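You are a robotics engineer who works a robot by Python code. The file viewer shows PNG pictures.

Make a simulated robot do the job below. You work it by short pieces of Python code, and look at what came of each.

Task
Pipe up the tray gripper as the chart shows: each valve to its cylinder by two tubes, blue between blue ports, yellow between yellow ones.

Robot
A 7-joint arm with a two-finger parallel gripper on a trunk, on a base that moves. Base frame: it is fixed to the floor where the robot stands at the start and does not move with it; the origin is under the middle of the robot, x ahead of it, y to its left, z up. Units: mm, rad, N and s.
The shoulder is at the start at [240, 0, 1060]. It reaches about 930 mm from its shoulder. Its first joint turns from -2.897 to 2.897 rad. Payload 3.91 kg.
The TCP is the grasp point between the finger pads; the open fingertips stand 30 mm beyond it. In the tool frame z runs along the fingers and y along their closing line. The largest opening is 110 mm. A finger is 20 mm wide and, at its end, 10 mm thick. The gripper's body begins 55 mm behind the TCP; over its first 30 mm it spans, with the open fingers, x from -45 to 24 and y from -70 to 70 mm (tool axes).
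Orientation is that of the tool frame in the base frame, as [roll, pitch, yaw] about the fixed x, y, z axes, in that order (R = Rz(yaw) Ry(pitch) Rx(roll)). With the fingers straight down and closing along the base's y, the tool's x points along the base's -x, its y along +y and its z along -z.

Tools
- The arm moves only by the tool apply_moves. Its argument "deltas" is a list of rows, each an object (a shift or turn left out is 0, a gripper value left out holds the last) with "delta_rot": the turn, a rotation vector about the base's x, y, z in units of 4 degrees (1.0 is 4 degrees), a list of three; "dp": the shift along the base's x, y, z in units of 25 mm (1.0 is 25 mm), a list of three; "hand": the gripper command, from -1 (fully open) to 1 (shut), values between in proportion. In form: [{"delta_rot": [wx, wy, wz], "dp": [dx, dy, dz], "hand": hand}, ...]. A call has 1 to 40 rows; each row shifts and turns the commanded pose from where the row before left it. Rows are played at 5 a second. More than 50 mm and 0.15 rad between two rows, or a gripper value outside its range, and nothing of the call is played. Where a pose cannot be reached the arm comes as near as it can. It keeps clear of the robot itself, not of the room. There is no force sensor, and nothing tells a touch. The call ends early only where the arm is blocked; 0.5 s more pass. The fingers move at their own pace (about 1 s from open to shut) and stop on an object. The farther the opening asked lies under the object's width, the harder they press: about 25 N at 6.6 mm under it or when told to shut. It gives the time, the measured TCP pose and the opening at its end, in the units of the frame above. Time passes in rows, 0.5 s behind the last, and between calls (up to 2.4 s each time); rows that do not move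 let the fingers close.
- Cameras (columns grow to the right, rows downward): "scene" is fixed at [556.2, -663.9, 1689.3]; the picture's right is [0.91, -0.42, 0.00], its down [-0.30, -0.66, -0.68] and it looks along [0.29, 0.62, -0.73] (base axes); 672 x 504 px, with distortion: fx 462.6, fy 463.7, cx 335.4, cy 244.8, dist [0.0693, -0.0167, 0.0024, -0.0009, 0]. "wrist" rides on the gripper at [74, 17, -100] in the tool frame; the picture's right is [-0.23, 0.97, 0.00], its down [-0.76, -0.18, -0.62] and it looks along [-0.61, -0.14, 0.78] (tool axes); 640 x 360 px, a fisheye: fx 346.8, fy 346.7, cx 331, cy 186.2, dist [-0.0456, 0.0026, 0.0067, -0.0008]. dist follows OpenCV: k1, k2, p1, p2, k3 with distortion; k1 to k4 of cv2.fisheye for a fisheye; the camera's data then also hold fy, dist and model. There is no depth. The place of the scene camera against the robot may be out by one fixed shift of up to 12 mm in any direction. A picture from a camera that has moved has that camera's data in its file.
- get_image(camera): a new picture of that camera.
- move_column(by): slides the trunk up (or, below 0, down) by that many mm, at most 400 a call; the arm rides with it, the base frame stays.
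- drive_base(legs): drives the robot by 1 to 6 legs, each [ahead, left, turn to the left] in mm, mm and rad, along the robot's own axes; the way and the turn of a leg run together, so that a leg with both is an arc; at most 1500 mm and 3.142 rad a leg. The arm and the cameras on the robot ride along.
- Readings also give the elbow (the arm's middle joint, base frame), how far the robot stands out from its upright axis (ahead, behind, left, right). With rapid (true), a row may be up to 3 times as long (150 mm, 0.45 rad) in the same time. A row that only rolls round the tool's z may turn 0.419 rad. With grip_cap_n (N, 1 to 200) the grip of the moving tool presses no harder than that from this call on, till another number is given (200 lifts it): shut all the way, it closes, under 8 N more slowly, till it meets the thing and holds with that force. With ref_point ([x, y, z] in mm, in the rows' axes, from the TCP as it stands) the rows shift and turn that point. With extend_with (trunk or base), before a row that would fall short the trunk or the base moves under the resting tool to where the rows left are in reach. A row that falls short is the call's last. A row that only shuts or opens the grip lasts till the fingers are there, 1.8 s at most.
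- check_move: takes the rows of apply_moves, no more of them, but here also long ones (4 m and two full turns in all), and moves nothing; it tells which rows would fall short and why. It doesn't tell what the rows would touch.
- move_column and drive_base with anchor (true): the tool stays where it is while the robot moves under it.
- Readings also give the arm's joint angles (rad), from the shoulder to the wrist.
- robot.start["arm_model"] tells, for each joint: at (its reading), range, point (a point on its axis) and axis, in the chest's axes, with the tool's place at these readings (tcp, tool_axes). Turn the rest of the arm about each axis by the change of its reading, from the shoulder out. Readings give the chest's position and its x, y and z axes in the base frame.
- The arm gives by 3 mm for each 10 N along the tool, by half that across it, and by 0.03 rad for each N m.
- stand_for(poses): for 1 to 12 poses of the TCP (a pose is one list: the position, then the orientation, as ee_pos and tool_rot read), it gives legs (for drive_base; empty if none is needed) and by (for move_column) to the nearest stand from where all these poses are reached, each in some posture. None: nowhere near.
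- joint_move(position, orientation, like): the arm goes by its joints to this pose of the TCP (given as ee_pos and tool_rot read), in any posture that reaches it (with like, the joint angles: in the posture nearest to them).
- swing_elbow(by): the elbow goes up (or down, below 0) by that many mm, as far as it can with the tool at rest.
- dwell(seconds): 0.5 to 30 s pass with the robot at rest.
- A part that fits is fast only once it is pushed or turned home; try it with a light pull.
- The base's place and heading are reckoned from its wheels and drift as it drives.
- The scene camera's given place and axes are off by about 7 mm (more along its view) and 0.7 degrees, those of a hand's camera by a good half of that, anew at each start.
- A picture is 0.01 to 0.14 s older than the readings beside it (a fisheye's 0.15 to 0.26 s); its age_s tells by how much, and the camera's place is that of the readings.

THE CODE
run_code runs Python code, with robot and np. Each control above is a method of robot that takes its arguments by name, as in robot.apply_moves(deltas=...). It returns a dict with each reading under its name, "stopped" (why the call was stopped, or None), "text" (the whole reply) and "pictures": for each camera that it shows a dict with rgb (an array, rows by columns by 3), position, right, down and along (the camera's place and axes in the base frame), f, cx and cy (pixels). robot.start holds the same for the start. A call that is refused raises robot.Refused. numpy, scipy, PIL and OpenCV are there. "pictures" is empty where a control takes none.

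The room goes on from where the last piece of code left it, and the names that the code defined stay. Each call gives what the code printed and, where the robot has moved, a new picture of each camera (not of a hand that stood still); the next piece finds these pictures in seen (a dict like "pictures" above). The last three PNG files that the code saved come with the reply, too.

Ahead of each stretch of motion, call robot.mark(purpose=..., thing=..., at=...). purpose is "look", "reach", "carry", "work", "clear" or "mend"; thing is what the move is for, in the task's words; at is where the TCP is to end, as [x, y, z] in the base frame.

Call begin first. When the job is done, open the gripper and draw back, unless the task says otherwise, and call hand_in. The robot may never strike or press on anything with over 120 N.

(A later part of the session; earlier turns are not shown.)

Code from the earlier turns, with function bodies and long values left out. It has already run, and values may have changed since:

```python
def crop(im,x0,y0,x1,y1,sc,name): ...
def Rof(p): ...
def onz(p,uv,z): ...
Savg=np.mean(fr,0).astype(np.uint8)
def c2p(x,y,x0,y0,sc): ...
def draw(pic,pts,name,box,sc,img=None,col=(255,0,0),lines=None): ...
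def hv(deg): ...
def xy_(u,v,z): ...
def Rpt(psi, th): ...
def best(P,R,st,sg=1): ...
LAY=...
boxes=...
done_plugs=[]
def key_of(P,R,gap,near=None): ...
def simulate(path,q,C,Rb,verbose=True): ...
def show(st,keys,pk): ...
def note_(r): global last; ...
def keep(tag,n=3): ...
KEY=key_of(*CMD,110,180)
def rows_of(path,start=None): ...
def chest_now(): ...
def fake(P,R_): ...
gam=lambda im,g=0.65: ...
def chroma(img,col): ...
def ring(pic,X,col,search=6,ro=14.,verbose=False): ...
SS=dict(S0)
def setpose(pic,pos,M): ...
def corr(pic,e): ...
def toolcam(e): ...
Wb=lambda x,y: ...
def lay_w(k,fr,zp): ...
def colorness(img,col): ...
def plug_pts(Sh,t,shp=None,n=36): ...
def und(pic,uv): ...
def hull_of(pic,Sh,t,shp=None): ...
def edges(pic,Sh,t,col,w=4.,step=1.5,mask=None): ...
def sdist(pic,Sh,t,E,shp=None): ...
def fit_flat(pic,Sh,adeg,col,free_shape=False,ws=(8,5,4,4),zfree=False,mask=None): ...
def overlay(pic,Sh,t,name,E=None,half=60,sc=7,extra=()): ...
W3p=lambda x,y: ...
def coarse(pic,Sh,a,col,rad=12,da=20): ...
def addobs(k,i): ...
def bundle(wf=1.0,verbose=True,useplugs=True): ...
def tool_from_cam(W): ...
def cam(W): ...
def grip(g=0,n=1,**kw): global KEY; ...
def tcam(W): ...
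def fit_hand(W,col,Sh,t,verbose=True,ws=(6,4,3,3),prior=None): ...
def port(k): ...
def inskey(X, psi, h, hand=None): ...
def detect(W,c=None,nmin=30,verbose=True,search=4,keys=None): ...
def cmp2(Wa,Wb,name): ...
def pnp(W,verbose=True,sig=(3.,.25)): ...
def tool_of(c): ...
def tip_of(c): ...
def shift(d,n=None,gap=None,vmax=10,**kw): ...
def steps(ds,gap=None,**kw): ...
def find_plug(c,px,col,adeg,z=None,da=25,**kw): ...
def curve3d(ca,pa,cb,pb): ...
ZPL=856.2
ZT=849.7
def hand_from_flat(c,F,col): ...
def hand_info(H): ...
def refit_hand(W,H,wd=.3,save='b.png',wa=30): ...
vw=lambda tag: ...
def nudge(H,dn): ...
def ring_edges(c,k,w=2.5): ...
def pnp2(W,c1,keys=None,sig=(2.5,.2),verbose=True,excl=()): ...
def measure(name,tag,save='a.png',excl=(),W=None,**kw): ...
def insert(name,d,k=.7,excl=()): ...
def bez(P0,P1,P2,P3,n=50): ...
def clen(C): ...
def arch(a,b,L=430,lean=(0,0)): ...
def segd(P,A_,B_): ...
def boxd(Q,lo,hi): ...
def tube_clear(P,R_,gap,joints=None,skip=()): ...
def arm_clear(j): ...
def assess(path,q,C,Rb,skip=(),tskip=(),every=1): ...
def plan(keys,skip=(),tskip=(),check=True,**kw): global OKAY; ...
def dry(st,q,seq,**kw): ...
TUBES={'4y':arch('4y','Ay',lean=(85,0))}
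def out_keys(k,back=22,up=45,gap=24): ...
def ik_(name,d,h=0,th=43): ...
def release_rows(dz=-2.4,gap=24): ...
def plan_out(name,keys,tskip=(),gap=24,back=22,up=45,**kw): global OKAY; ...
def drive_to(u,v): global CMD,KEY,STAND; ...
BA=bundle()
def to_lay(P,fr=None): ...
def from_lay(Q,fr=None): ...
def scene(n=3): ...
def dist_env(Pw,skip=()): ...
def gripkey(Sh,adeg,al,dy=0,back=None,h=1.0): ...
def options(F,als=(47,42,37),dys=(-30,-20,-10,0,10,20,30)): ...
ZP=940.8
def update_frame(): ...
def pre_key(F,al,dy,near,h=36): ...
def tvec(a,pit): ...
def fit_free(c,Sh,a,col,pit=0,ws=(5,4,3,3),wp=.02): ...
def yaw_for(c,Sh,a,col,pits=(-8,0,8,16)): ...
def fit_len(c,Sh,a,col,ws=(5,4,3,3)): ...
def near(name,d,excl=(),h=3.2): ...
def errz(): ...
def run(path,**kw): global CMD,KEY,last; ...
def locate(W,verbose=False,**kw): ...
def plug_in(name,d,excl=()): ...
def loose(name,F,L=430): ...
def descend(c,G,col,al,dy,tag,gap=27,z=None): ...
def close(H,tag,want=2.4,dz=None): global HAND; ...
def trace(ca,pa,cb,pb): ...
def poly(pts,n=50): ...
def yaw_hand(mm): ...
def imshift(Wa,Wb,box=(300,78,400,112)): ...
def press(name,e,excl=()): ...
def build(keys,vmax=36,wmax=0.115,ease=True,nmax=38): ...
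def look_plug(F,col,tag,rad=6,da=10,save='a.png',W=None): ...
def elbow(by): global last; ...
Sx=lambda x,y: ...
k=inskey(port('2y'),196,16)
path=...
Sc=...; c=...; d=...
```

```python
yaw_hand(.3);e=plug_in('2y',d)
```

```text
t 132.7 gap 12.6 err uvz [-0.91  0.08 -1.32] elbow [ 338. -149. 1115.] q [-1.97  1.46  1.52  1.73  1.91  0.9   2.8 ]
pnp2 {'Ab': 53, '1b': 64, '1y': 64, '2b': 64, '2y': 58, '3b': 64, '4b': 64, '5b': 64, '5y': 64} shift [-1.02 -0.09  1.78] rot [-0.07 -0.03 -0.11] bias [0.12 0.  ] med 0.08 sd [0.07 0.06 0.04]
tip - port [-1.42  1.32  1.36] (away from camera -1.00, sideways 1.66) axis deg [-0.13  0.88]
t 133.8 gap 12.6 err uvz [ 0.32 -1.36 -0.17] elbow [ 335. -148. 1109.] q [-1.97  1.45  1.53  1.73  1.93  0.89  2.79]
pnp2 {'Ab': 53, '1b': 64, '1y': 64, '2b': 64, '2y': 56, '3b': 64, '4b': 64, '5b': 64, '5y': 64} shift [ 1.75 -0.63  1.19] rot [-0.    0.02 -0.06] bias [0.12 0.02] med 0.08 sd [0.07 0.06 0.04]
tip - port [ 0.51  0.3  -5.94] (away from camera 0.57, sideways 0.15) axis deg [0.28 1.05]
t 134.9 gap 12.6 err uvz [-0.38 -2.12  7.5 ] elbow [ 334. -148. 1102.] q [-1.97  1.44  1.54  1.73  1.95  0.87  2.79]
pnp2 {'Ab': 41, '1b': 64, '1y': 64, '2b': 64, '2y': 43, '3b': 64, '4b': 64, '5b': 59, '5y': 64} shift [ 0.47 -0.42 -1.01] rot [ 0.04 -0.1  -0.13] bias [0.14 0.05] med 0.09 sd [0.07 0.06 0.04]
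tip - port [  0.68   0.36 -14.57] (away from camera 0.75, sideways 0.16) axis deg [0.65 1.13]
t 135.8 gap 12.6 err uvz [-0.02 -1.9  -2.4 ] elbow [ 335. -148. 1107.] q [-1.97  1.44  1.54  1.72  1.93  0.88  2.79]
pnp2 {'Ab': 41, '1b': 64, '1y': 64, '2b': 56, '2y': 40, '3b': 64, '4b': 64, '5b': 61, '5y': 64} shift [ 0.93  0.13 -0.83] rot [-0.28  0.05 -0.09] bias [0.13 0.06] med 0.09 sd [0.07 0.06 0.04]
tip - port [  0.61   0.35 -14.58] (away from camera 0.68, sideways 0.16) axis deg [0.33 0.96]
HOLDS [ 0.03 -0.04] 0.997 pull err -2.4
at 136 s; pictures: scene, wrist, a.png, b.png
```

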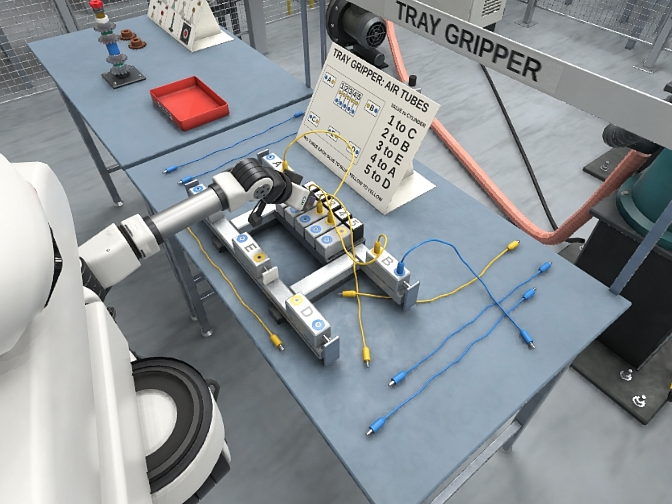

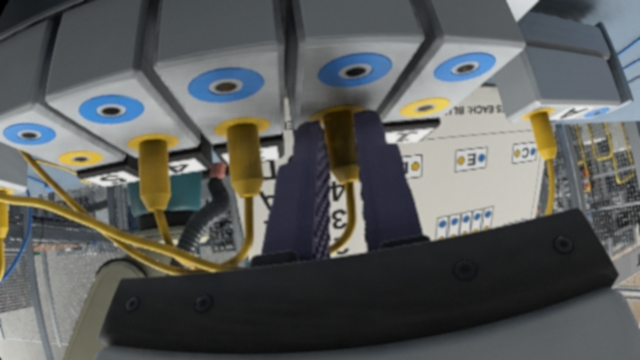

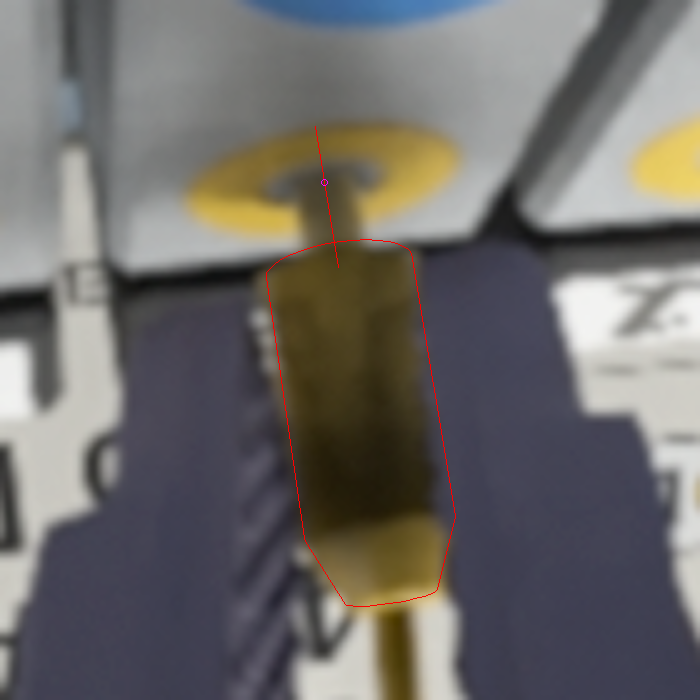

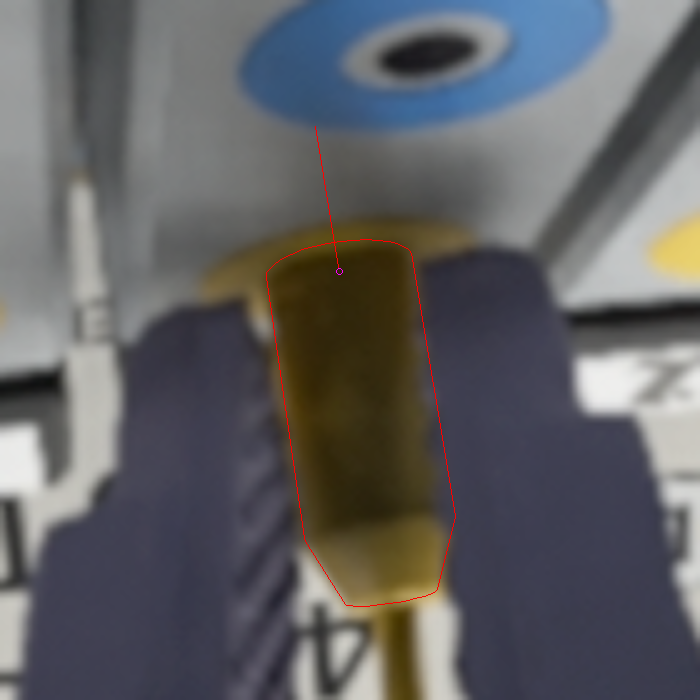

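```python
done_plugs.append('2y');update_frame()
TUBES['By']=poly([[857,-69,971],[860,-85,1015],[858,-130,1015],[840,-190,985],[825,-250,960],[835,-310,965],[865,-325,1000],[880,-300,1000],[880,-291,971]])
TUBES['4y']=poly([[857,-153,971],[875,-150,1015],[950,-115,1055],[995,-40,1060],[960,35,1050],[895,66,1015],[880,69,971]])
Sc=scene();draw(Sc,[],'a.png',(250,110,560,400),3,lines=[from_lay(t) for t in TUBES.values()])
F=find_plug(Sc,(527,339),'b',250)
def near(name,d,excl=(),h=3.8):
    dz=d[2]-h;steps([[-d[0]*.45,-d[1]*.45,-dz*.4],[-d[0]*.2,-d[1]*.2,-dz*.4],[0,0,-dz*.2]]);return measure(name,'near_'+name,excl=excl,save=None)
GP=(41,12);k=pre_key(F,*GP,260);print(k)
path=plan_out('2y',[[790,-270,1110,220,12,32],[960,-520,1060,250,-22,32],[1012,-582,960,260,-38,32],k])
```

```text
frame [-3.3   6.89 -0.28] 12
plug shoulder [1010.96 -606.85  856.2 ] a 249.7 rms 0.21 27
[np.float64(1017.4118556902246), np.float64(-588.3804702607416), np.float64(899.298264406753), np.float64(261.69237821789466), -41, 32]
25 rows; hand {'fing': (12.7, 'p3y', 0)} | tubes (4.8, 'By', 'fing', 0) | arm (68.7, 'pBb', 24) | ik err 0.0 margin (0.19, 7, 2) q [-0.75  1.41  1.5   0.83  1.02  1.41  1.48] elbow [ 687. -361. 1097.]
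check: every row is in reach
at 136 s; pictures: scene, wrist, a.png
```

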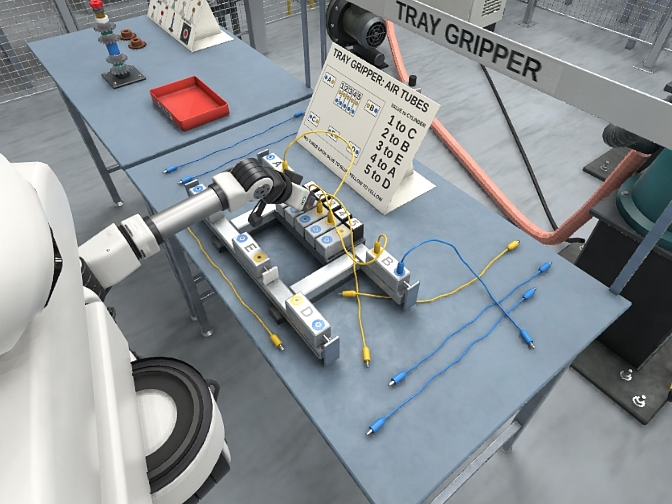

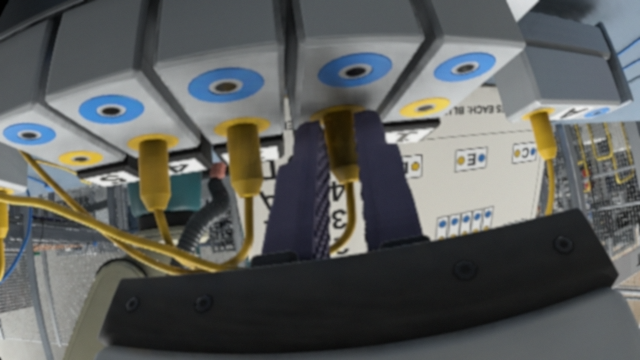

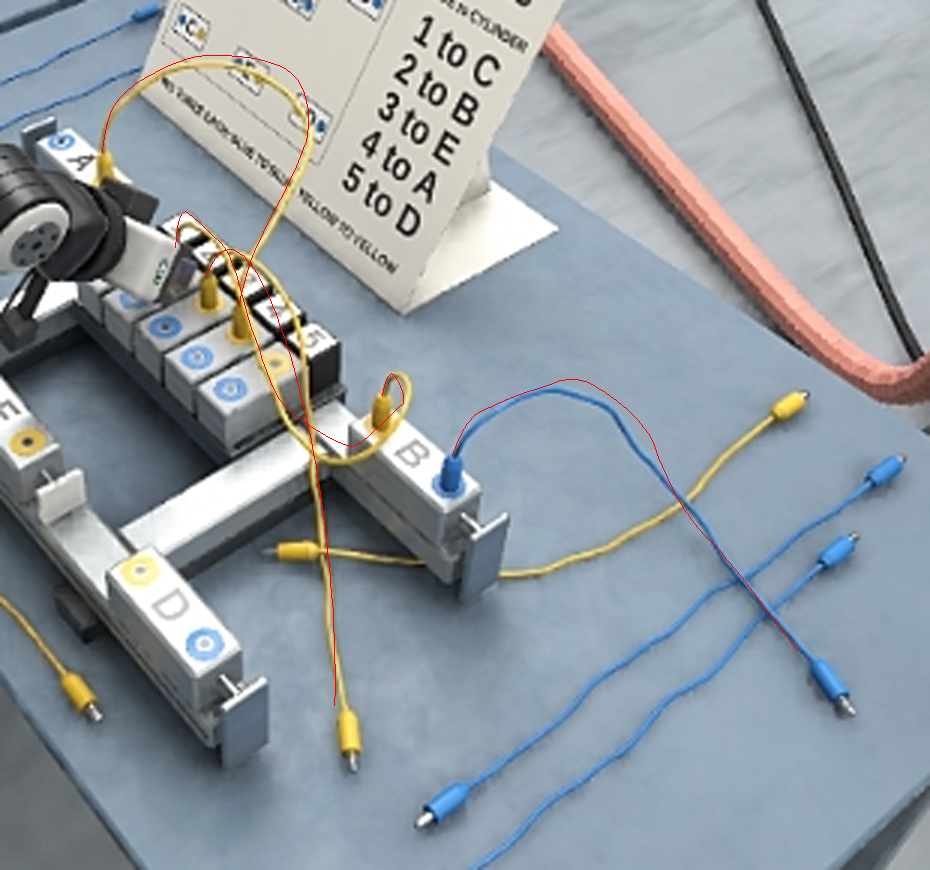

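```python
robot.mark(purpose='reach',thing='free end of the blue tube from cylinder B',at=[float(x) for x in F['Sh']+[0,0,25]])
if OKAY: run(path);W,c,G=look_plug(F,'b','pre7',rad=9)
```

```text
t 141.9 gap 31.8 err uvz [-0.38 -1.08 -1.7 ] elbow [ 690. -362. 1102.] q [-0.75  1.43  1.54  0.83  0.99  1.4   1.49]
plug shoulder [1007.26 -605.86  858.45] a 249.9 rms 0.07 z by length 856.3 by size 859.6 99
hand key [1015.75 -589.92  898.06  261.47  -40.69   32.  ] cmd [1017.41 -588.38  899.3   261.69  -41.     32.  ]
at 142 s; pictures: scene, wrist, a.png
```

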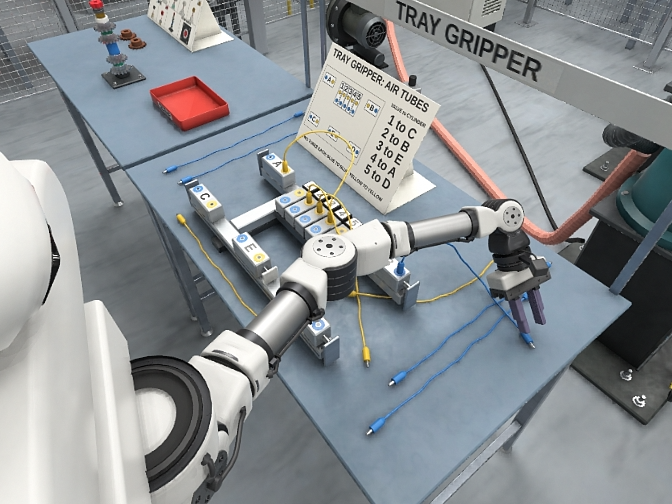

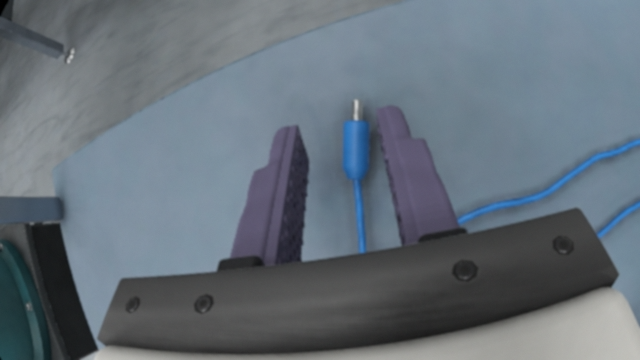

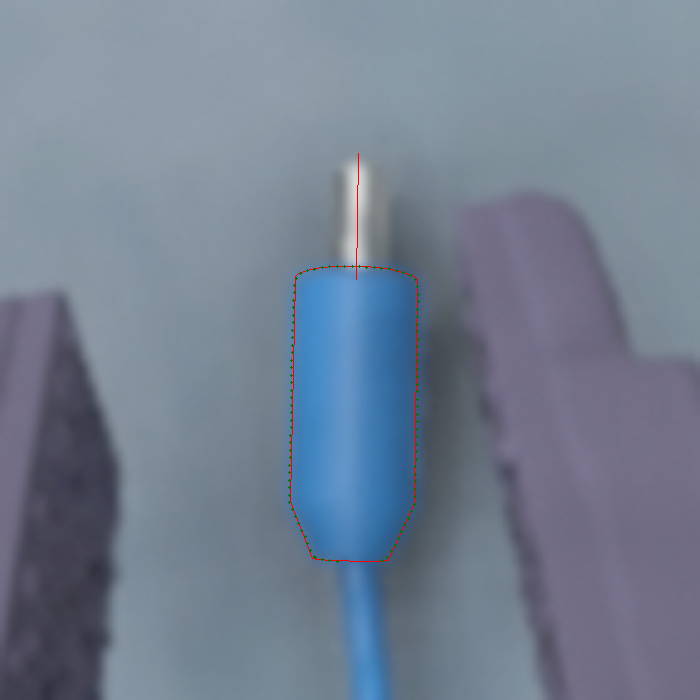

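```python
W,c,G,H=descend(c,G,'b',*GP,'at7');close(H,'grip7')
k=inskey(port('2b'),512,16);print(k)
path=plan([[1016,-585,900,264,-40,0],[1060,-430,1040,330,-28,0],[1000,-270,1125,400,-5,0],[895,-125,1120,470,22,0],[818,-66,1035,507,44,0],k],tskip=('Bb',))
```

```text
5 rows; hand {'fing': (1.9, 'table', 4)} | tubes (1.9, 'Bb', 'fore', 4) | arm (47.3, 'pBb', 4) | ik err 0.0 margin (0.61, 6, 0) q [-0.75  1.37  1.54  0.82  1.02  1.37  1.51] elbow [ 685. -365. 1082.]
t 143.3 gap 28.3 err uvz [-1.36 -0.33 -1.56] elbow [ 686. -364. 1086.] q [-0.75  1.38  1.56  0.83  1.01  1.36  1.51]
plug shoulder [1008.37 -607.08  858.14] a 250.2 rms 0.11 z by length 857.6 by size 858.5 121
hand key [1013.35 -592.95  863.16  261.95  -40.64   27.  ] cmd [1013.78 -591.01  864.15  261.88  -41.     27.  ]
Sh [ 8.14 -0.   35.61] alpha 40.64 | far corner: 17.4 behind, 7.6 past axis | near corner 2.2 behind
t 144.0 stopped None gap 12.8 q [-0.75, 1.379, 1.559, 0.831, 1.009, 1.358, 1.506] elbow [ 686.19 -364.33 1086.4 ] chest z 1151.6
slide 0.49 lateral -0.11 toward camera -0.19 yaw 1.4 tilt -0.0 rms 0.11 n 118
Sh [ 8.94  0.15 35.42] alpha 40.64 | far corner: 17.9 behind, 8.2 past axis | near corner 2.7 behind
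t [0.76 0.02 0.65]
[808.3261530763921, -60.6627997016414, 986.3230148754878, 512, 49.35605432167127, 0]
36 rows; hand {'fing': (22.3, 'table', 0)} | tubes (33.7, 'By', 'fing', 34) | arm (61.0, 'pBb', 0) | ik err 0.0 margin (0.11, 6, 25) q [-1.97  1.45  1.46  1.36  1.01  1.12 -2.13] elbow [ 336. -147. 1111.]
check: every row is in reach
at 144 s; pictures: scene, wrist, a.png, b.png
```

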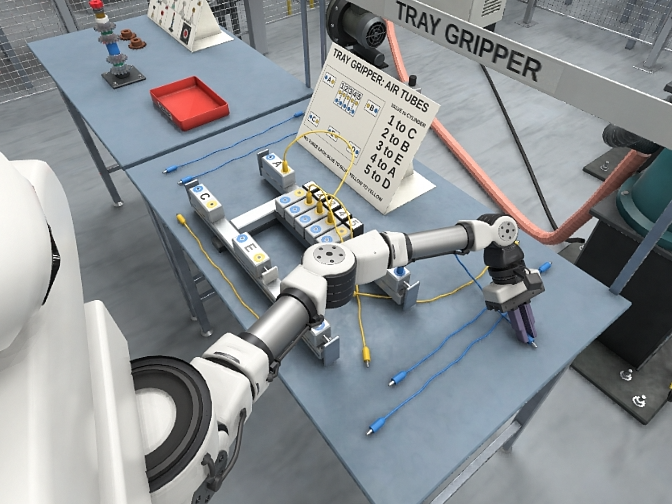

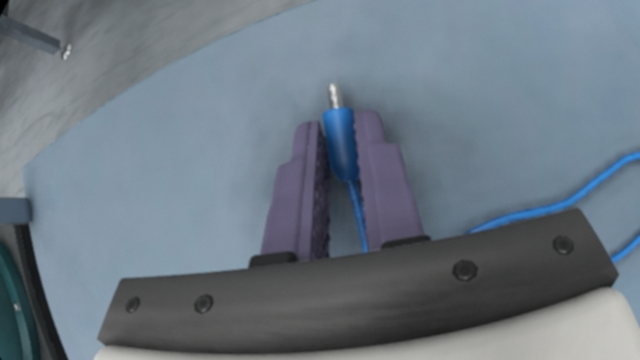

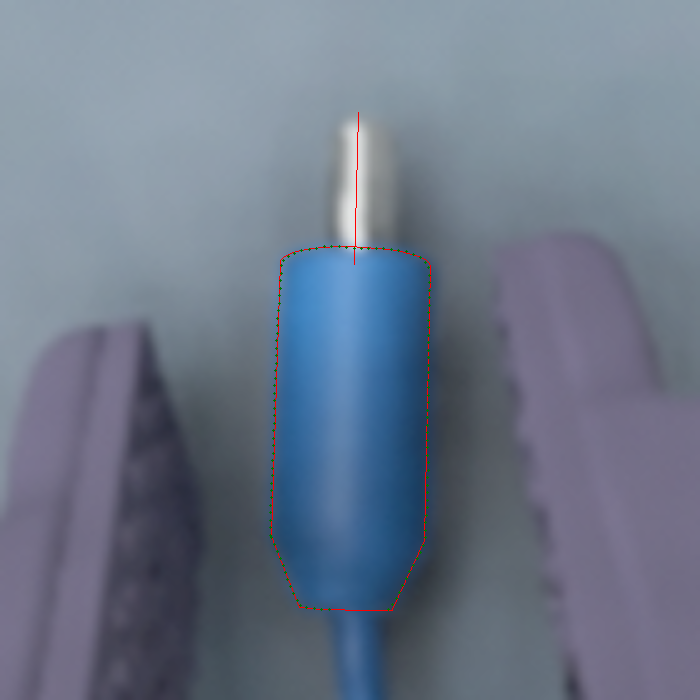

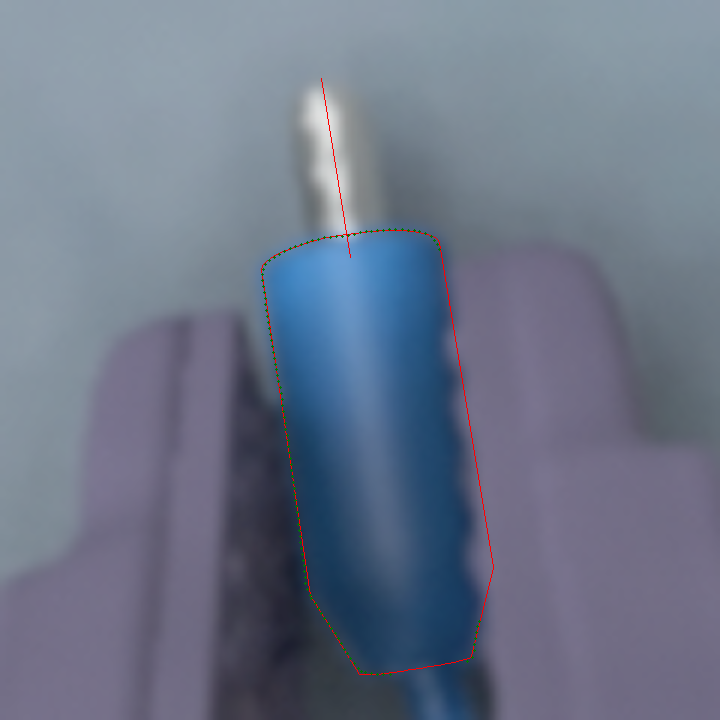

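```python
robot.mark(purpose='carry',thing='blue tube end to blue port of valve 2',at=[float(x) for x in port('2b')+[0,0,30]])
if OKAY: run(path);W,c,d=measure('2b','pre_2b');Sc=scene();crop(Sc['rgb'],240,100,520,380,4,'b.png')
```

```text
t 151.6 gap 12.8 err uvz [ 0.5  -0.69 -2.95] elbow [ 335. -145. 1134.] q [-1.98  1.54  1.57  1.37  0.87  1.04 -2.08]
pnp2 {'1b': 49, '1y': 64, '2b': 64, '3b': 64, '4b': 64, '5b': 60, '5y': 64} shift [0.27 0.46 2.32] rot [ 0.29 -0.42 -0.17] bias [0.03 0.1 ] med 0.09 sd [0.14 0.16 0.1 ]
tip - port [ 0.81 -1.53 14.79] (away from camera 1.43, sideways -0.97) axis deg [0.48 1.35]
at 152 s; pictures: scene, wrist, a.png, b.png
```

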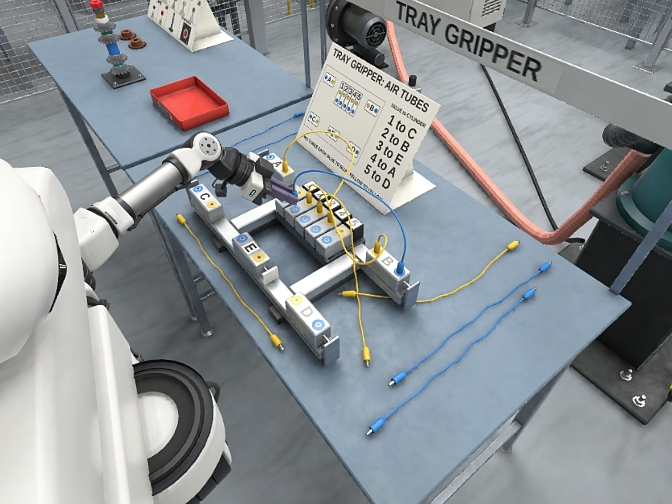

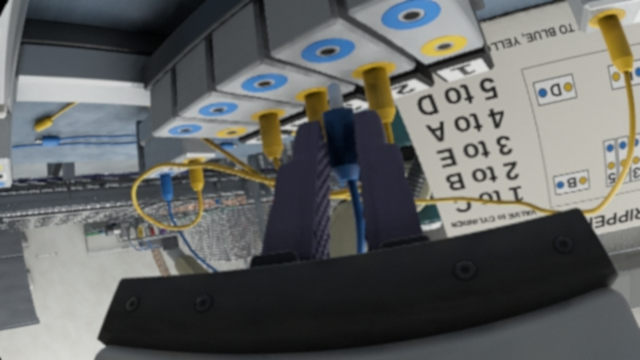

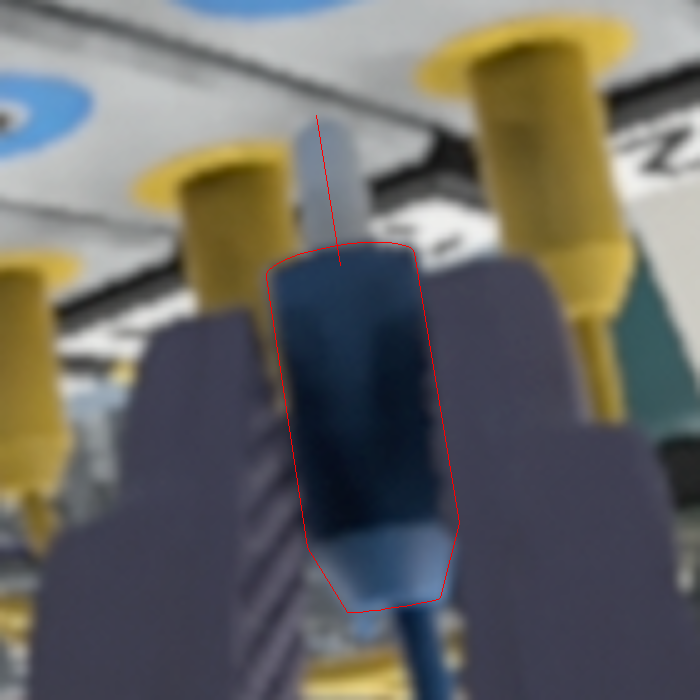

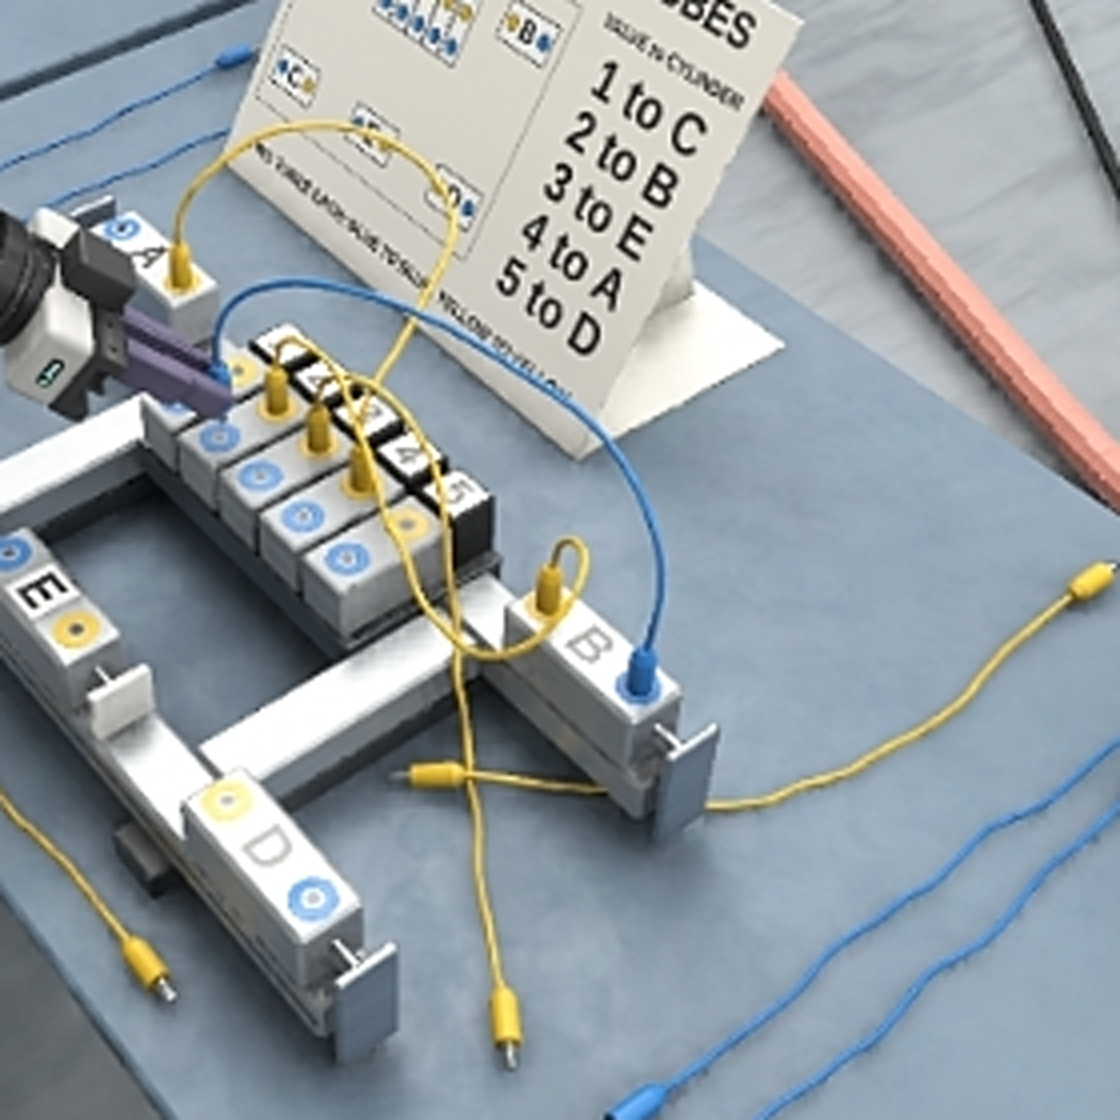

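```python
RB=np.array([.12,.12]);yaw_hand(.35);e=plug_in('2b',d)
```

```text
t 152.5 gap 12.8 err uvz [-1.24 -0.84 -2.26] elbow [ 330. -147. 1129.] q [-1.98  1.53  1.58  1.36  0.88  1.04 -2.06]
pnp2 {'1b': 64, '1y': 64, '2b': 61, '3b': 64, '4b': 64, '5b': 58, '5y': 61} shift [-0.27 -0.65 -0.44] rot [-0.02 -0.04 -0.08] bias [0.07 0.12] med 0.09 sd [0.15 0.16 0.11]
tip - port [-0.69  0.4   3.12] (away from camera -0.80, sideways 0.02) axis deg [1.08 1.83]
t 153.6 gap 12.8 err uvz [-1.66  0.14 -2.33] elbow [ 333. -147. 1122.] q [-1.98  1.52  1.59  1.36  0.88  1.03 -2.05]
pnp2 {'1b': 64, '1y': 64, '2b': 55, '3b': 64, '4b': 62, '5b': 56, '5y': 64} shift [-0.21  0.34  1.13] rot [ 0.11  0.   -0.06] bias [0.11 0.17] med 0.10 sd [0.17 0.16 0.12]
tip - port [-0.9   0.74 -4.93] (away from camera -1.15, sideways 0.23) axis deg [1.21 1.85]
t 154.9 gap 12.8 err uvz [-2.34  1.64  6.53] elbow [ 333. -145. 1119.] q [-1.98  1.5   1.59  1.35  0.88  1.03 -2.03]
pnp2 {'1b': 64, '1y': 64, '2b': 44, '3b': 64, '4b': 62, '5b': 50} shift [-0.44 -0.6  -0.17] rot [ 0.13  0.09 -0.02] bias [0.16 0.2 ] med 0.11 sd [0.24 0.2  0.16]
tip - port [ -0.8    1.2  -13.75] (away from camera -1.27, sideways 0.69) axis deg [1.72 1.64]
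t 155.6 gap 12.7 err uvz [-1.87  1.42 -2.4 ] elbow [ 333. -146. 1118.] q [-1.98  1.51  1.6   1.36  0.88  1.03 -2.04]
pnp2 {'1b': 64, '1y': 64, '2b': 42, '3b': 64, '4b': 60, '5b': 56, '5y': 57} shift [-0.28 -0.23 -2.25] rot [-0.29  0.17  0.05] bias [0.16 0.25] med 0.10 sd [0.22 0.19 0.15]
tip - port [ -1.11   1.37 -13.72] (away from camera -1.63, sideways 0.69) axis deg [1.36 1.72]
HOLDS [-0.15 -0.01] 0.998 pull err -2.4
at 156 s; pictures: scene, wrist, a.png, b.png
```

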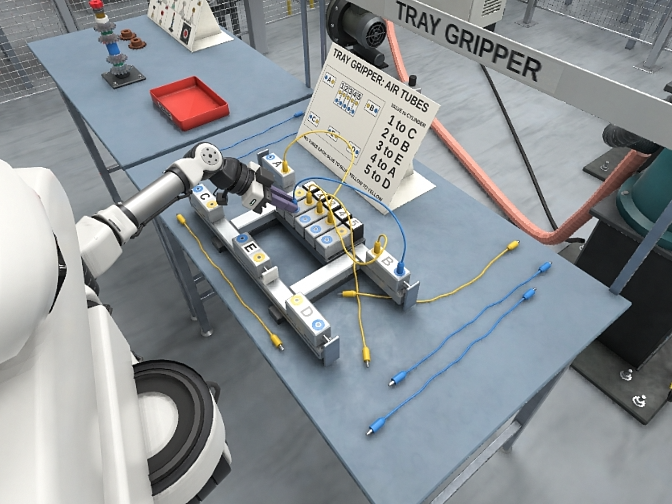

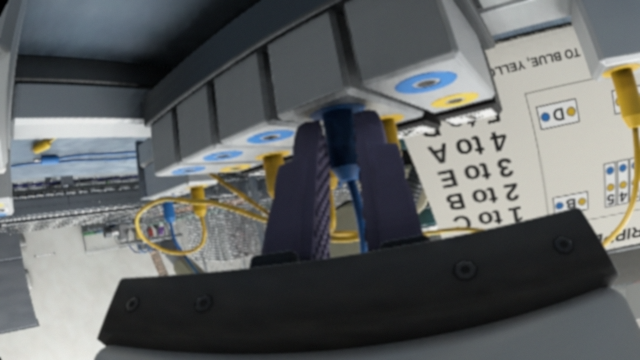

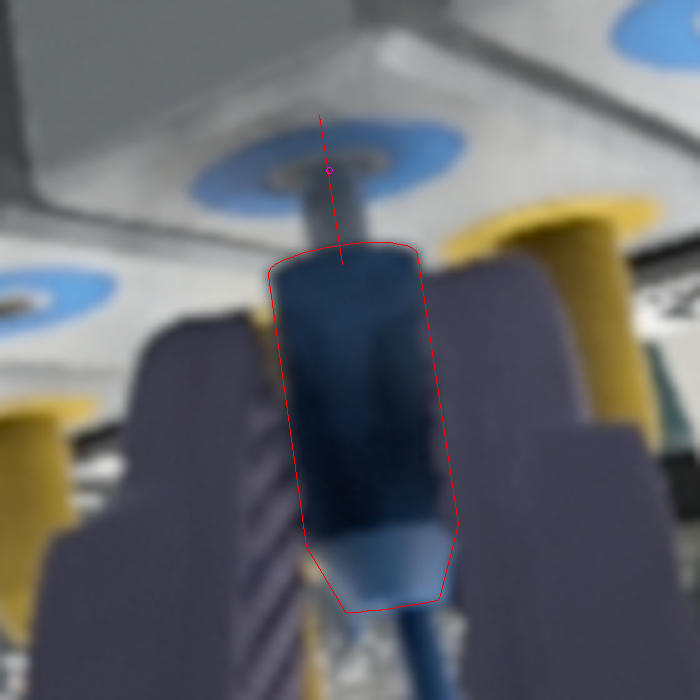

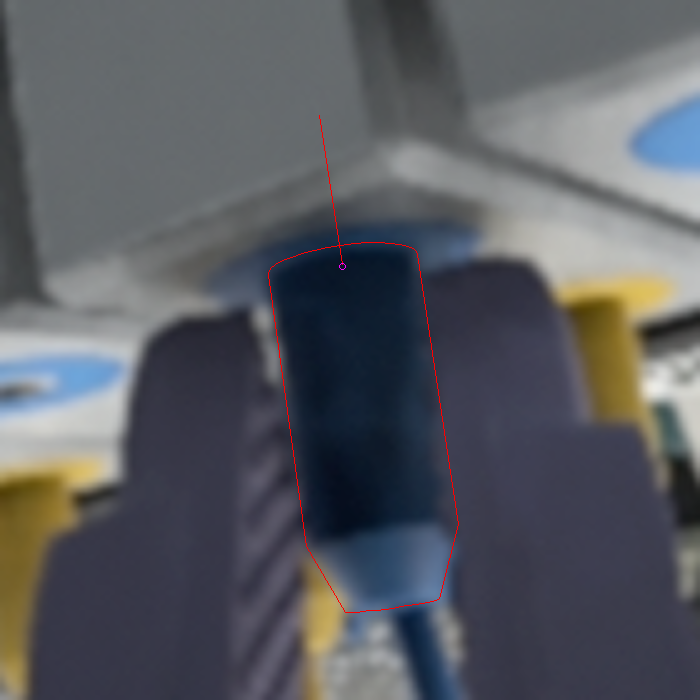

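```python
done_plugs.append('2b');TUBES['Bb']=poly([[815,-69,971],[822,-72,1015],[870,-120,1050],[925,-220,1055],[915,-320,1040],[885,-358,1005],[880,-363,971]])
Sc=scene();draw(Sc,[],'a.png',(150,90,450,370),4,lines=[from_lay(t) for t in TUBES.values()])
S0c=scene.__globals__['corr'](SS,BA['es']);S0c=setpose(Sc,Sc['position'],Rof(Sc));S0c['rgb']=Savg
FY1a=find_plug(S0c,(180.5,218.5),'y',90);FY1b=find_plug(S0c,(276,341),'y',268);FB4a=find_plug(Sc,(187,180),'b',178);FB5a=find_plug(Sc,(170,169),'b',178)
options(FY1a,als=(47,40,33),dys=(-45,-40,-35,-30,-25,-20));options(FY1b,als=(47,40,33),dys=(20,25,30,35,40,45))
def show(st,keys,pk):
    print('stand',st)
    print(' '.join('%s:%s'%(k,'-' if b is None or b[0]<0 else '%.2f'%b[0]) for k,(u,v,a) in pk.items() for R_ in [Rpt(a,-44)] for b in [best(xy_(u,v,863)-22*R_[:,2],R_,st)]))
    print('  ',' '.join('%9d'%d for d in range(0,360,30)))
    for k in keys:
        row=[]
        for d in range(0,360,30):
            R_=Rpt(d,45);b=best(xy_(*LAY[k],956)-22*R_[:,2],R_,st)
            row.append('    -    ' if b is None or b[0]<0 else '%4.2f/%+.1f'%(b[0],b[3][6]))
        print(k,' '.join(row))
pk={'Y1a':(612,169,57),'Y1b':(609,-293,303),'B4a':(693,304,177),'B5a':(674,375,165),'B5b':(1141,395,0),'B4b':(1010,290,20),'tr':(700,320,115)}
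for st in[(130,100,-13.3,1147),(90,300,-13.3,1147),(110,-100,-13.3,1147)]: show(st,['Ab','4b','1y','1b','Cy','Cb'],pk)
```

```text
plug shoulder [609.12 181.11 856.2 ] a 88.8 rms 0.06 19
plug shoulder [ 603.51 -296.87  856.2 ] a 268.4 rms 0.14 26
plug shoulder [671.46 275.22 856.2 ] a 230.5 rms 0.10 9
plug shoulder [681.05 376.17 856.2 ] a 109.4 rms 0.23 11
47 -45:fing/C 10 | -40:body/C 8 | -35:body/C 1 | -30:body/C -5 | -25:body/C -9 | -20:body/C -13
40 -45:body/C 7 | -40:body/C 1 | -35:body/C -4 | -30:body/C -7 | -25:body/C -11 | -20:body/C -14
33 -45:body/C -1 | -40:body/C -2 | -35:body/C -5 | -30:body/C -9 | -25:body/C -12 | -20:body/C -15
47 20:body/E -4 | 25:fing/f2 0 | 30:fing/f2 2 | 35:fing/f2 3 | 40:fing/f2 6 | 45:fing/f2 8
40 20:body/E -4 | 25:body/E 0 | 30:fing/f2 1 | 35:fing/f2 3 | 40:fing/f2 5 | 45:fing/f2 7
33 20:body/E -4 | 25:body/E -0 | 30:fing/f2 2 | 35:fing/f2 2 | 40:fing/f2 5 | 45:fing/f2 6
stand (130, 100, -13.3, 1147)
Y1a:- Y1b:0.05 B4a:0.09 B5a:- B5b:- B4b:0.51 tr:0.17
           0        30        60        90       120       150       180       210       240       270       300       330
Ab 0.02/-0.1 0.13/-0.5 0.36/-1.1 0.63/-1.7 0.63/-2.3 0.05/+3.0 0.31/+2.2 0.34/+1.6 0.30/+0.9 0.21/+0.6 0.17/+0.4 0.10/+0.2
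4b 0.23/-0.7 0.42/-1.3 0.65/-1.9 0.54/-2.5 0.32/+2.7 0.20/+2.1 0.26/+1.4 0.23/+0.8 0.18/+0.5 0.17/+0.3 0.14/+0.1 0.12/-0.3
1y 0.15/-0.4 0.33/-1.0 0.53/-1.6 0.77/-2.2 0.22/-2.8 0.27/+2.5 0.22/+1.8 0.32/+1.0 0.21/+0.6 0.16/+0.4 0.16/+0.2 0.10/-0.1
1b 0.22/-0.6 0.37/-1.1 0.59/-1.7 0.62/-2.2 0.17/-2.7 0.14/+2.4 0.10/+1.7 0.25/+0.9 0.19/+0.5 0.12/+0.3 0.15/+0.0 0.15/-0.2
Cy 0.24/-0.9 0.36/-1.2 0.47/-1.6 0.27/-2.1 0.03/-2.6     -         -         -         -     0.15/-0.0 0.17/-0.3 0.20/-0.5
Cb 0.22/-0.6 0.34/-1.0 0.49/-1.4 0.40/-1.9 0.17/-2.4     -         -         -         -     0.13/+0.1 0.16/-0.1 0.18/-0.4
stand (90, 300, -13.3, 1147)
Y1a:- Y1b:0.40 B4a:0.33 B5a:0.23 B5b:0.77 B4b:0.51 tr:-
           0        30        60        90       120       150       180       210       240       270       300       330
Ab     -     0.16/-0.8 0.53/-1.5 0.75/-2.1 0.25/-2.7 0.47/+2.5 0.45/+1.7 0.34/+1.1 0.26/+0.8 0.20/+0.6 0.07/+0.4     -    
4b     -     0.34/-1.2 0.73/-2.0 0.38/-2.5 0.49/+2.5 0.49/+1.8 0.44/+1.3 0.31/+0.9 0.20/+0.8     -         -         -    
1y     -     0.28/-1.0 0.63/-1.8 0.61/-2.4 0.22/+2.8 0.54/+2.0 0.49/+1.4 0.32/+1.0 0.24/+0.7 0.13/+0.6     -         -    
1b 0.04/-0.6 0.40/-1.2 0.66/-1.9 0.50/-2.4 0.34/+2.7 0.42/+2.1 0.47/+1.3 0.26/+0.9 0.20/+0.6 0.17/+0.5     -         -    
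Cy 0.36/-1.1 0.51/-1.6 0.50/-2.1 0.24/-2.7     -         -         -     0.15/+0.5 0.15/+0.2 0.11/-0.1 0.14/-0.3 0.22/-0.7
Cb 0.31/-1.0 0.49/-1.4 0.50/-1.9 0.25/-2.5     -         -         -     0.02/+0.6 0.16/+0.2 0.13/-0.1 0.14/-0.3 0.22/-0.6
stand (110, -100, -13.3, 1147)
Y1a:0.06 Y1b:- B4a:0.15 B5a:0.24 B5b:- B4b:0.84 tr:0.40
           0        30        60        90       120       150       180       210       240       270       300       330
Ab     -         -         -     0.30/-1.1 0.64/-1.9 0.51/-2.4 0.35/+2.6 0.52/+2.0 0.49/+1.4 0.30/+1.0 0.27/+0.7 0.06/+0.7
4b 0.19/-0.4 0.30/-0.9 0.51/-1.4 0.74/-2.1 0.41/-2.6 0.23/+2.7 0.13/+1.9 0.23/+1.2 0.19/+0.6 0.15/+0.4 0.16/+0.1 0.16/-0.1
1y 0.00/-0.1 0.09/-0.5 0.34/-1.0 0.61/-1.7 0.70/-2.3 0.06/-2.7 0.33/+2.3 0.34/+1.7 0.34/+1.0 0.24/+0.6 0.18/+0.4 0.11/+0.2
1b 0.12/-0.2 0.18/-0.5 0.38/-1.2 0.63/-1.7 0.67/-2.3 0.03/-2.8 0.21/+2.3 0.21/+1.7 0.30/+0.9 0.22/+0.5 0.16/+0.3 0.16/+0.1
Cy 0.14/-0.3 0.21/-0.6 0.34/-1.0 0.50/-1.5 0.54/-2.1 0.27/-2.6 0.03/+2.8     -         -     0.15/+0.5 0.16/+0.2 0.10/-0.1
Cb 0.16/-0.1 0.17/-0.4 0.27/-0.8 0.43/-1.3 0.63/-1.8 0.47/-2.4 0.15/+2.8 0.05/+2.2 0.07/+1.6 0.22/+0.8 0.19/+0.4 0.12/+0.2
at 156 s; pictures: a.png
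```

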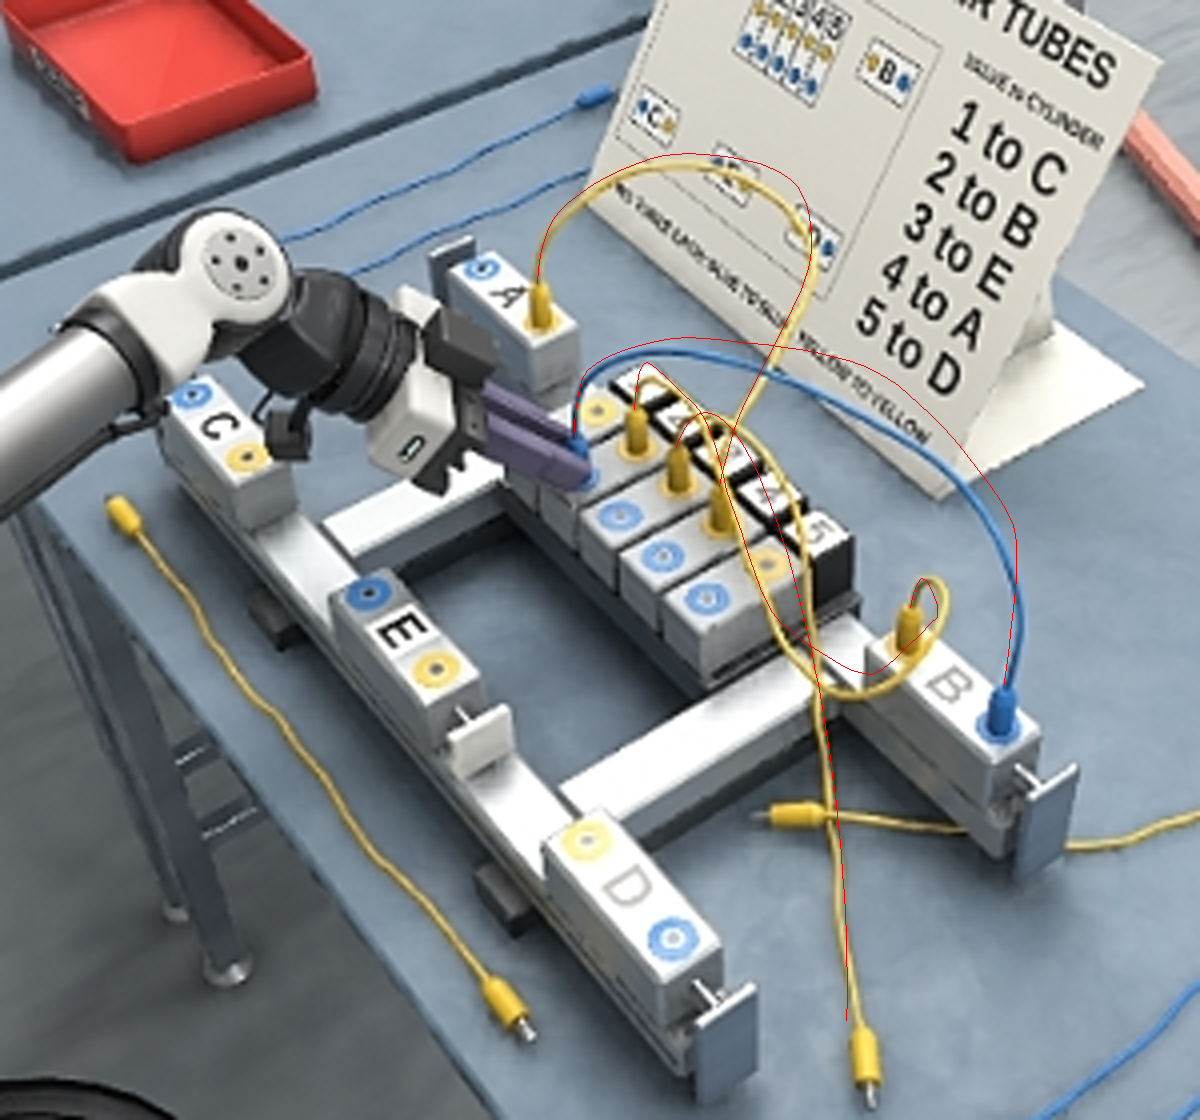

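```python
for n in 'CDE': b=boxes[n];boxes[n]=(649,687)+b[2:]
F=FY1a;GP=(47,-40);k=pre_key(F,*GP,410);k[5]=36;print(k)
robot.mark(purpose='reach',thing='yellow tube for valve 1 to cylinder C',at=[float(x) for x in F['Sh']+[0,0,25]])
path=plan_out('2b',[[680,70,1040,465,0,34],[606,150,960,415,-40,36],k])
if OKAY: run(path);W,c,G=look_plug(F,'y','pre8',rad=9)
```

```text
[np.float64(606.7883431616594), np.float64(162.39385528233709), np.float64(899.4695231539675), np.float64(408.8303175372621), -47, 36]
26 rows; hand {'body': (24.4, 'C', 25), 'cam': (31.6, 'C', 0), 'fing': (10.8, 'C', 25)} | tubes (9.9, 'Bb', 'fing', 0) | arm (126.0, 'C', 0) | ik err 0.0 margin (0.31, 2, 14) q [-2.33  1.48  1.7   1.53  2.02  0.67 -0.5 ] elbow [ 212. -178. 1106.]
check: every row is in reach
t 164.3 gap 35.5 err uvz [ 0.54 -1.47 -2.27] elbow [ 346. -248.  890.] q [-1.93  0.7   0.54  1.53  2.6   1.32  0.16]
plug shoulder [610.14 180.68 857.74] a 89.2 rms 0.06 z by length 855.8 by size 858.8 99
hand key [608.58 161.25 897.38 408.92 -47.03  36.  ] cmd [606.79 162.39 899.47 408.83 -47.    36.  ]
at 164 s; pictures: scene, wrist, a.png
```

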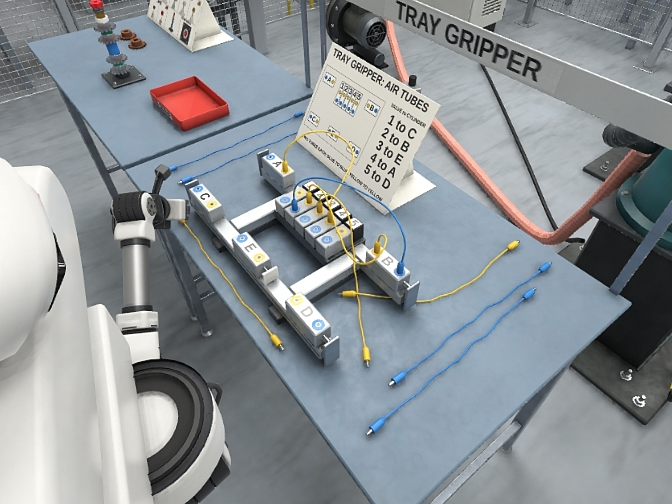

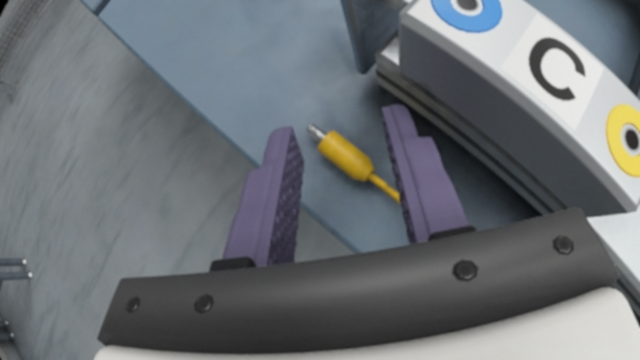

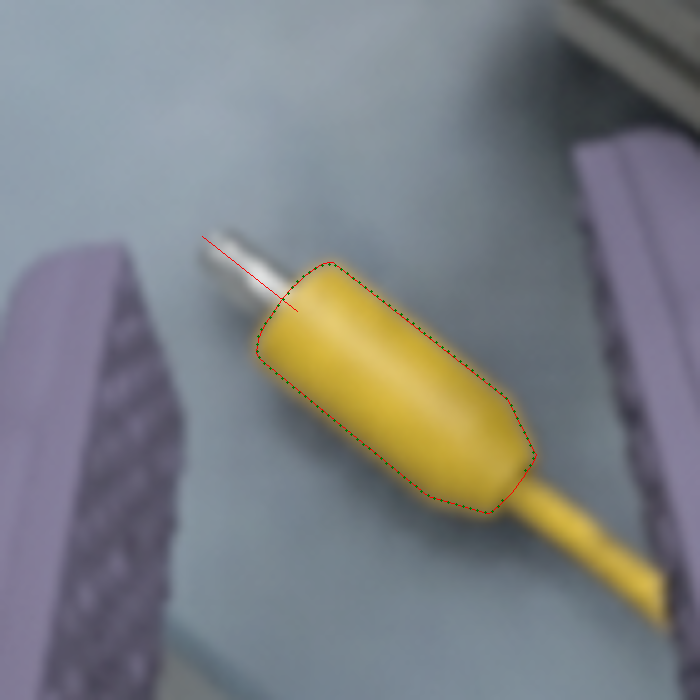

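```python
cc=locate(W,True);cc=pnp2(W,cc)
print('C top front edge',[to_lay(onz(cc,q,ZP-1))[0].round(1) for q in[(407,13),(470,62),(540,120),(625,205)]])
print('table edge',[to_lay(onz(cc,q,ZT))[0].round(1) for q in[(100,17),(200,118),(340,238)]])
G2=fit_flat(cc,np.r_[G['Sh'][:2],856.5],G['a'],'y',ws=(5,4,3));print('plug in lay',to_lay(G2['Sh']))
options(G2,als=(50,47),dys=(-42,-40,-38,-36,-34,-32))
```

```text
Cb [466.53   2.42] [ 3.03 -0.52  0.  ] 12.48 26 0.03 False
Cy [631.06 139.33] [ 3.06 -1.82  0.  ] 12.53 29 0.02 False
no rings
pnp2 {'Cb': 33, 'Cy': 37} shift [-2.02  1.1  -1.67] rot [0.11 0.08 0.03] bias [0.46 0.47] med 0.06 sd [0.36 0.48 0.36]
C top front edge [array([651.5, 154.1, 939.8]), array([648.7, 128.5, 939.8]), array([647.8, 101.1, 939.8]), array([647.8,  59.9, 939.8])]
table edge [array([576.8, 448.9, 849.7]), array([573.3, 252.6, 849.7]), array([574.8, 135.7, 849.7])]
plug in lay [[610.44 173.92 856.5 ]]
50 -42:fing/C 12 | -40:fing/C 11 | -38:body/C 9 | -36:body/C 6 | -34:body/C 4 | -32:body/C 1
47 -42:fing/C 11 | -40:body/C 9 | -38:body/C 6 | -36:body/C 4 | -34:body/C 1 | -32:body/C -1
at 164 s; pictures: none, as the robot has not moved
```

```python
def descend(c,G,col,al,dy,tag,gap=27,z=None,back=None):
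    z=z or .25*G['Sh'][2]+.75*ZPL;G=fit_flat(c,np.r_[G['Sh'][:2],z],G['a'],col,ws=(4,3))
    k=gripkey(G['Sh'],G['a'],al,dy,h=.8,back=back);ps=G['a']-13.3+dy;ps+=360*np.round((KEY[3]-ps)/360)
    e=np.array(key_of(*tool_of(c),0,KEY[3])[:3])-KEY[:3];k=k-.4*e;b=-hv(ps)*1.5
    path=plan([[k[0]+b[0],k[1]+b[1],k[2]+15,ps,-al,gap+1],[*k,ps,-al,gap]],vmax=14,check=False);run(path)
    W,c,G=look_plug(G,col,tag,rad=3);H=hand_from_flat(c,G,col);hand_info(H);return W,c,G,H
W,c,G,H=descend(c,G,'y',50,-38,'at8',gap=33,back=14.3)
Pt,Rt=tool_of(c);cn=Pt+Rt@np.array([-10,0,30.]);print('corner rel. plug: behind %.1f lateral %.1f'%((G['Sh']-cn)@hv(G['a']),(G['Sh']-cn)@hv(G['a']+90)))
```

```text
5 rows; hand {'body': (8.1, 'C', 4), 'conn': (29.8, 'table', 4), 'fing': (2.0, 'table', 4)} | tubes (234.6, 'Bb', 'body', 1) | arm (113.4, 'C', 4) | ik err 0.0 margin (0.24, 5, 2) q [-1.97  0.66  0.62  1.51  2.62  1.17  0.13] elbow [ 339. -263.  877.]
t 166.0 gap 47.2 err uvz [-0.95 -0.78 -1.07] elbow [ 346. -267.  872.] q [-1.93  0.63  0.54  1.52  2.65  1.19  0.17]
plug shoulder [612.82 178.41 855.75] a 89.0 rms 0.07 z by length 854.6 by size 856.4 120
hand key [611.34 163.62 862.71 410.97 -50.18  33.  ] cmd [609.48 167.35 864.52 411.09 -50.    33.  ]
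Sh [ 4.93  0.   38.77] alpha 50.18 | far corner: 16.3 behind, 5.8 past axis | near corner 3.5 behind
corner rel. plug: behind 15.0 lateral -1.4
at 166 s; pictures: scene, wrist, a.png
```

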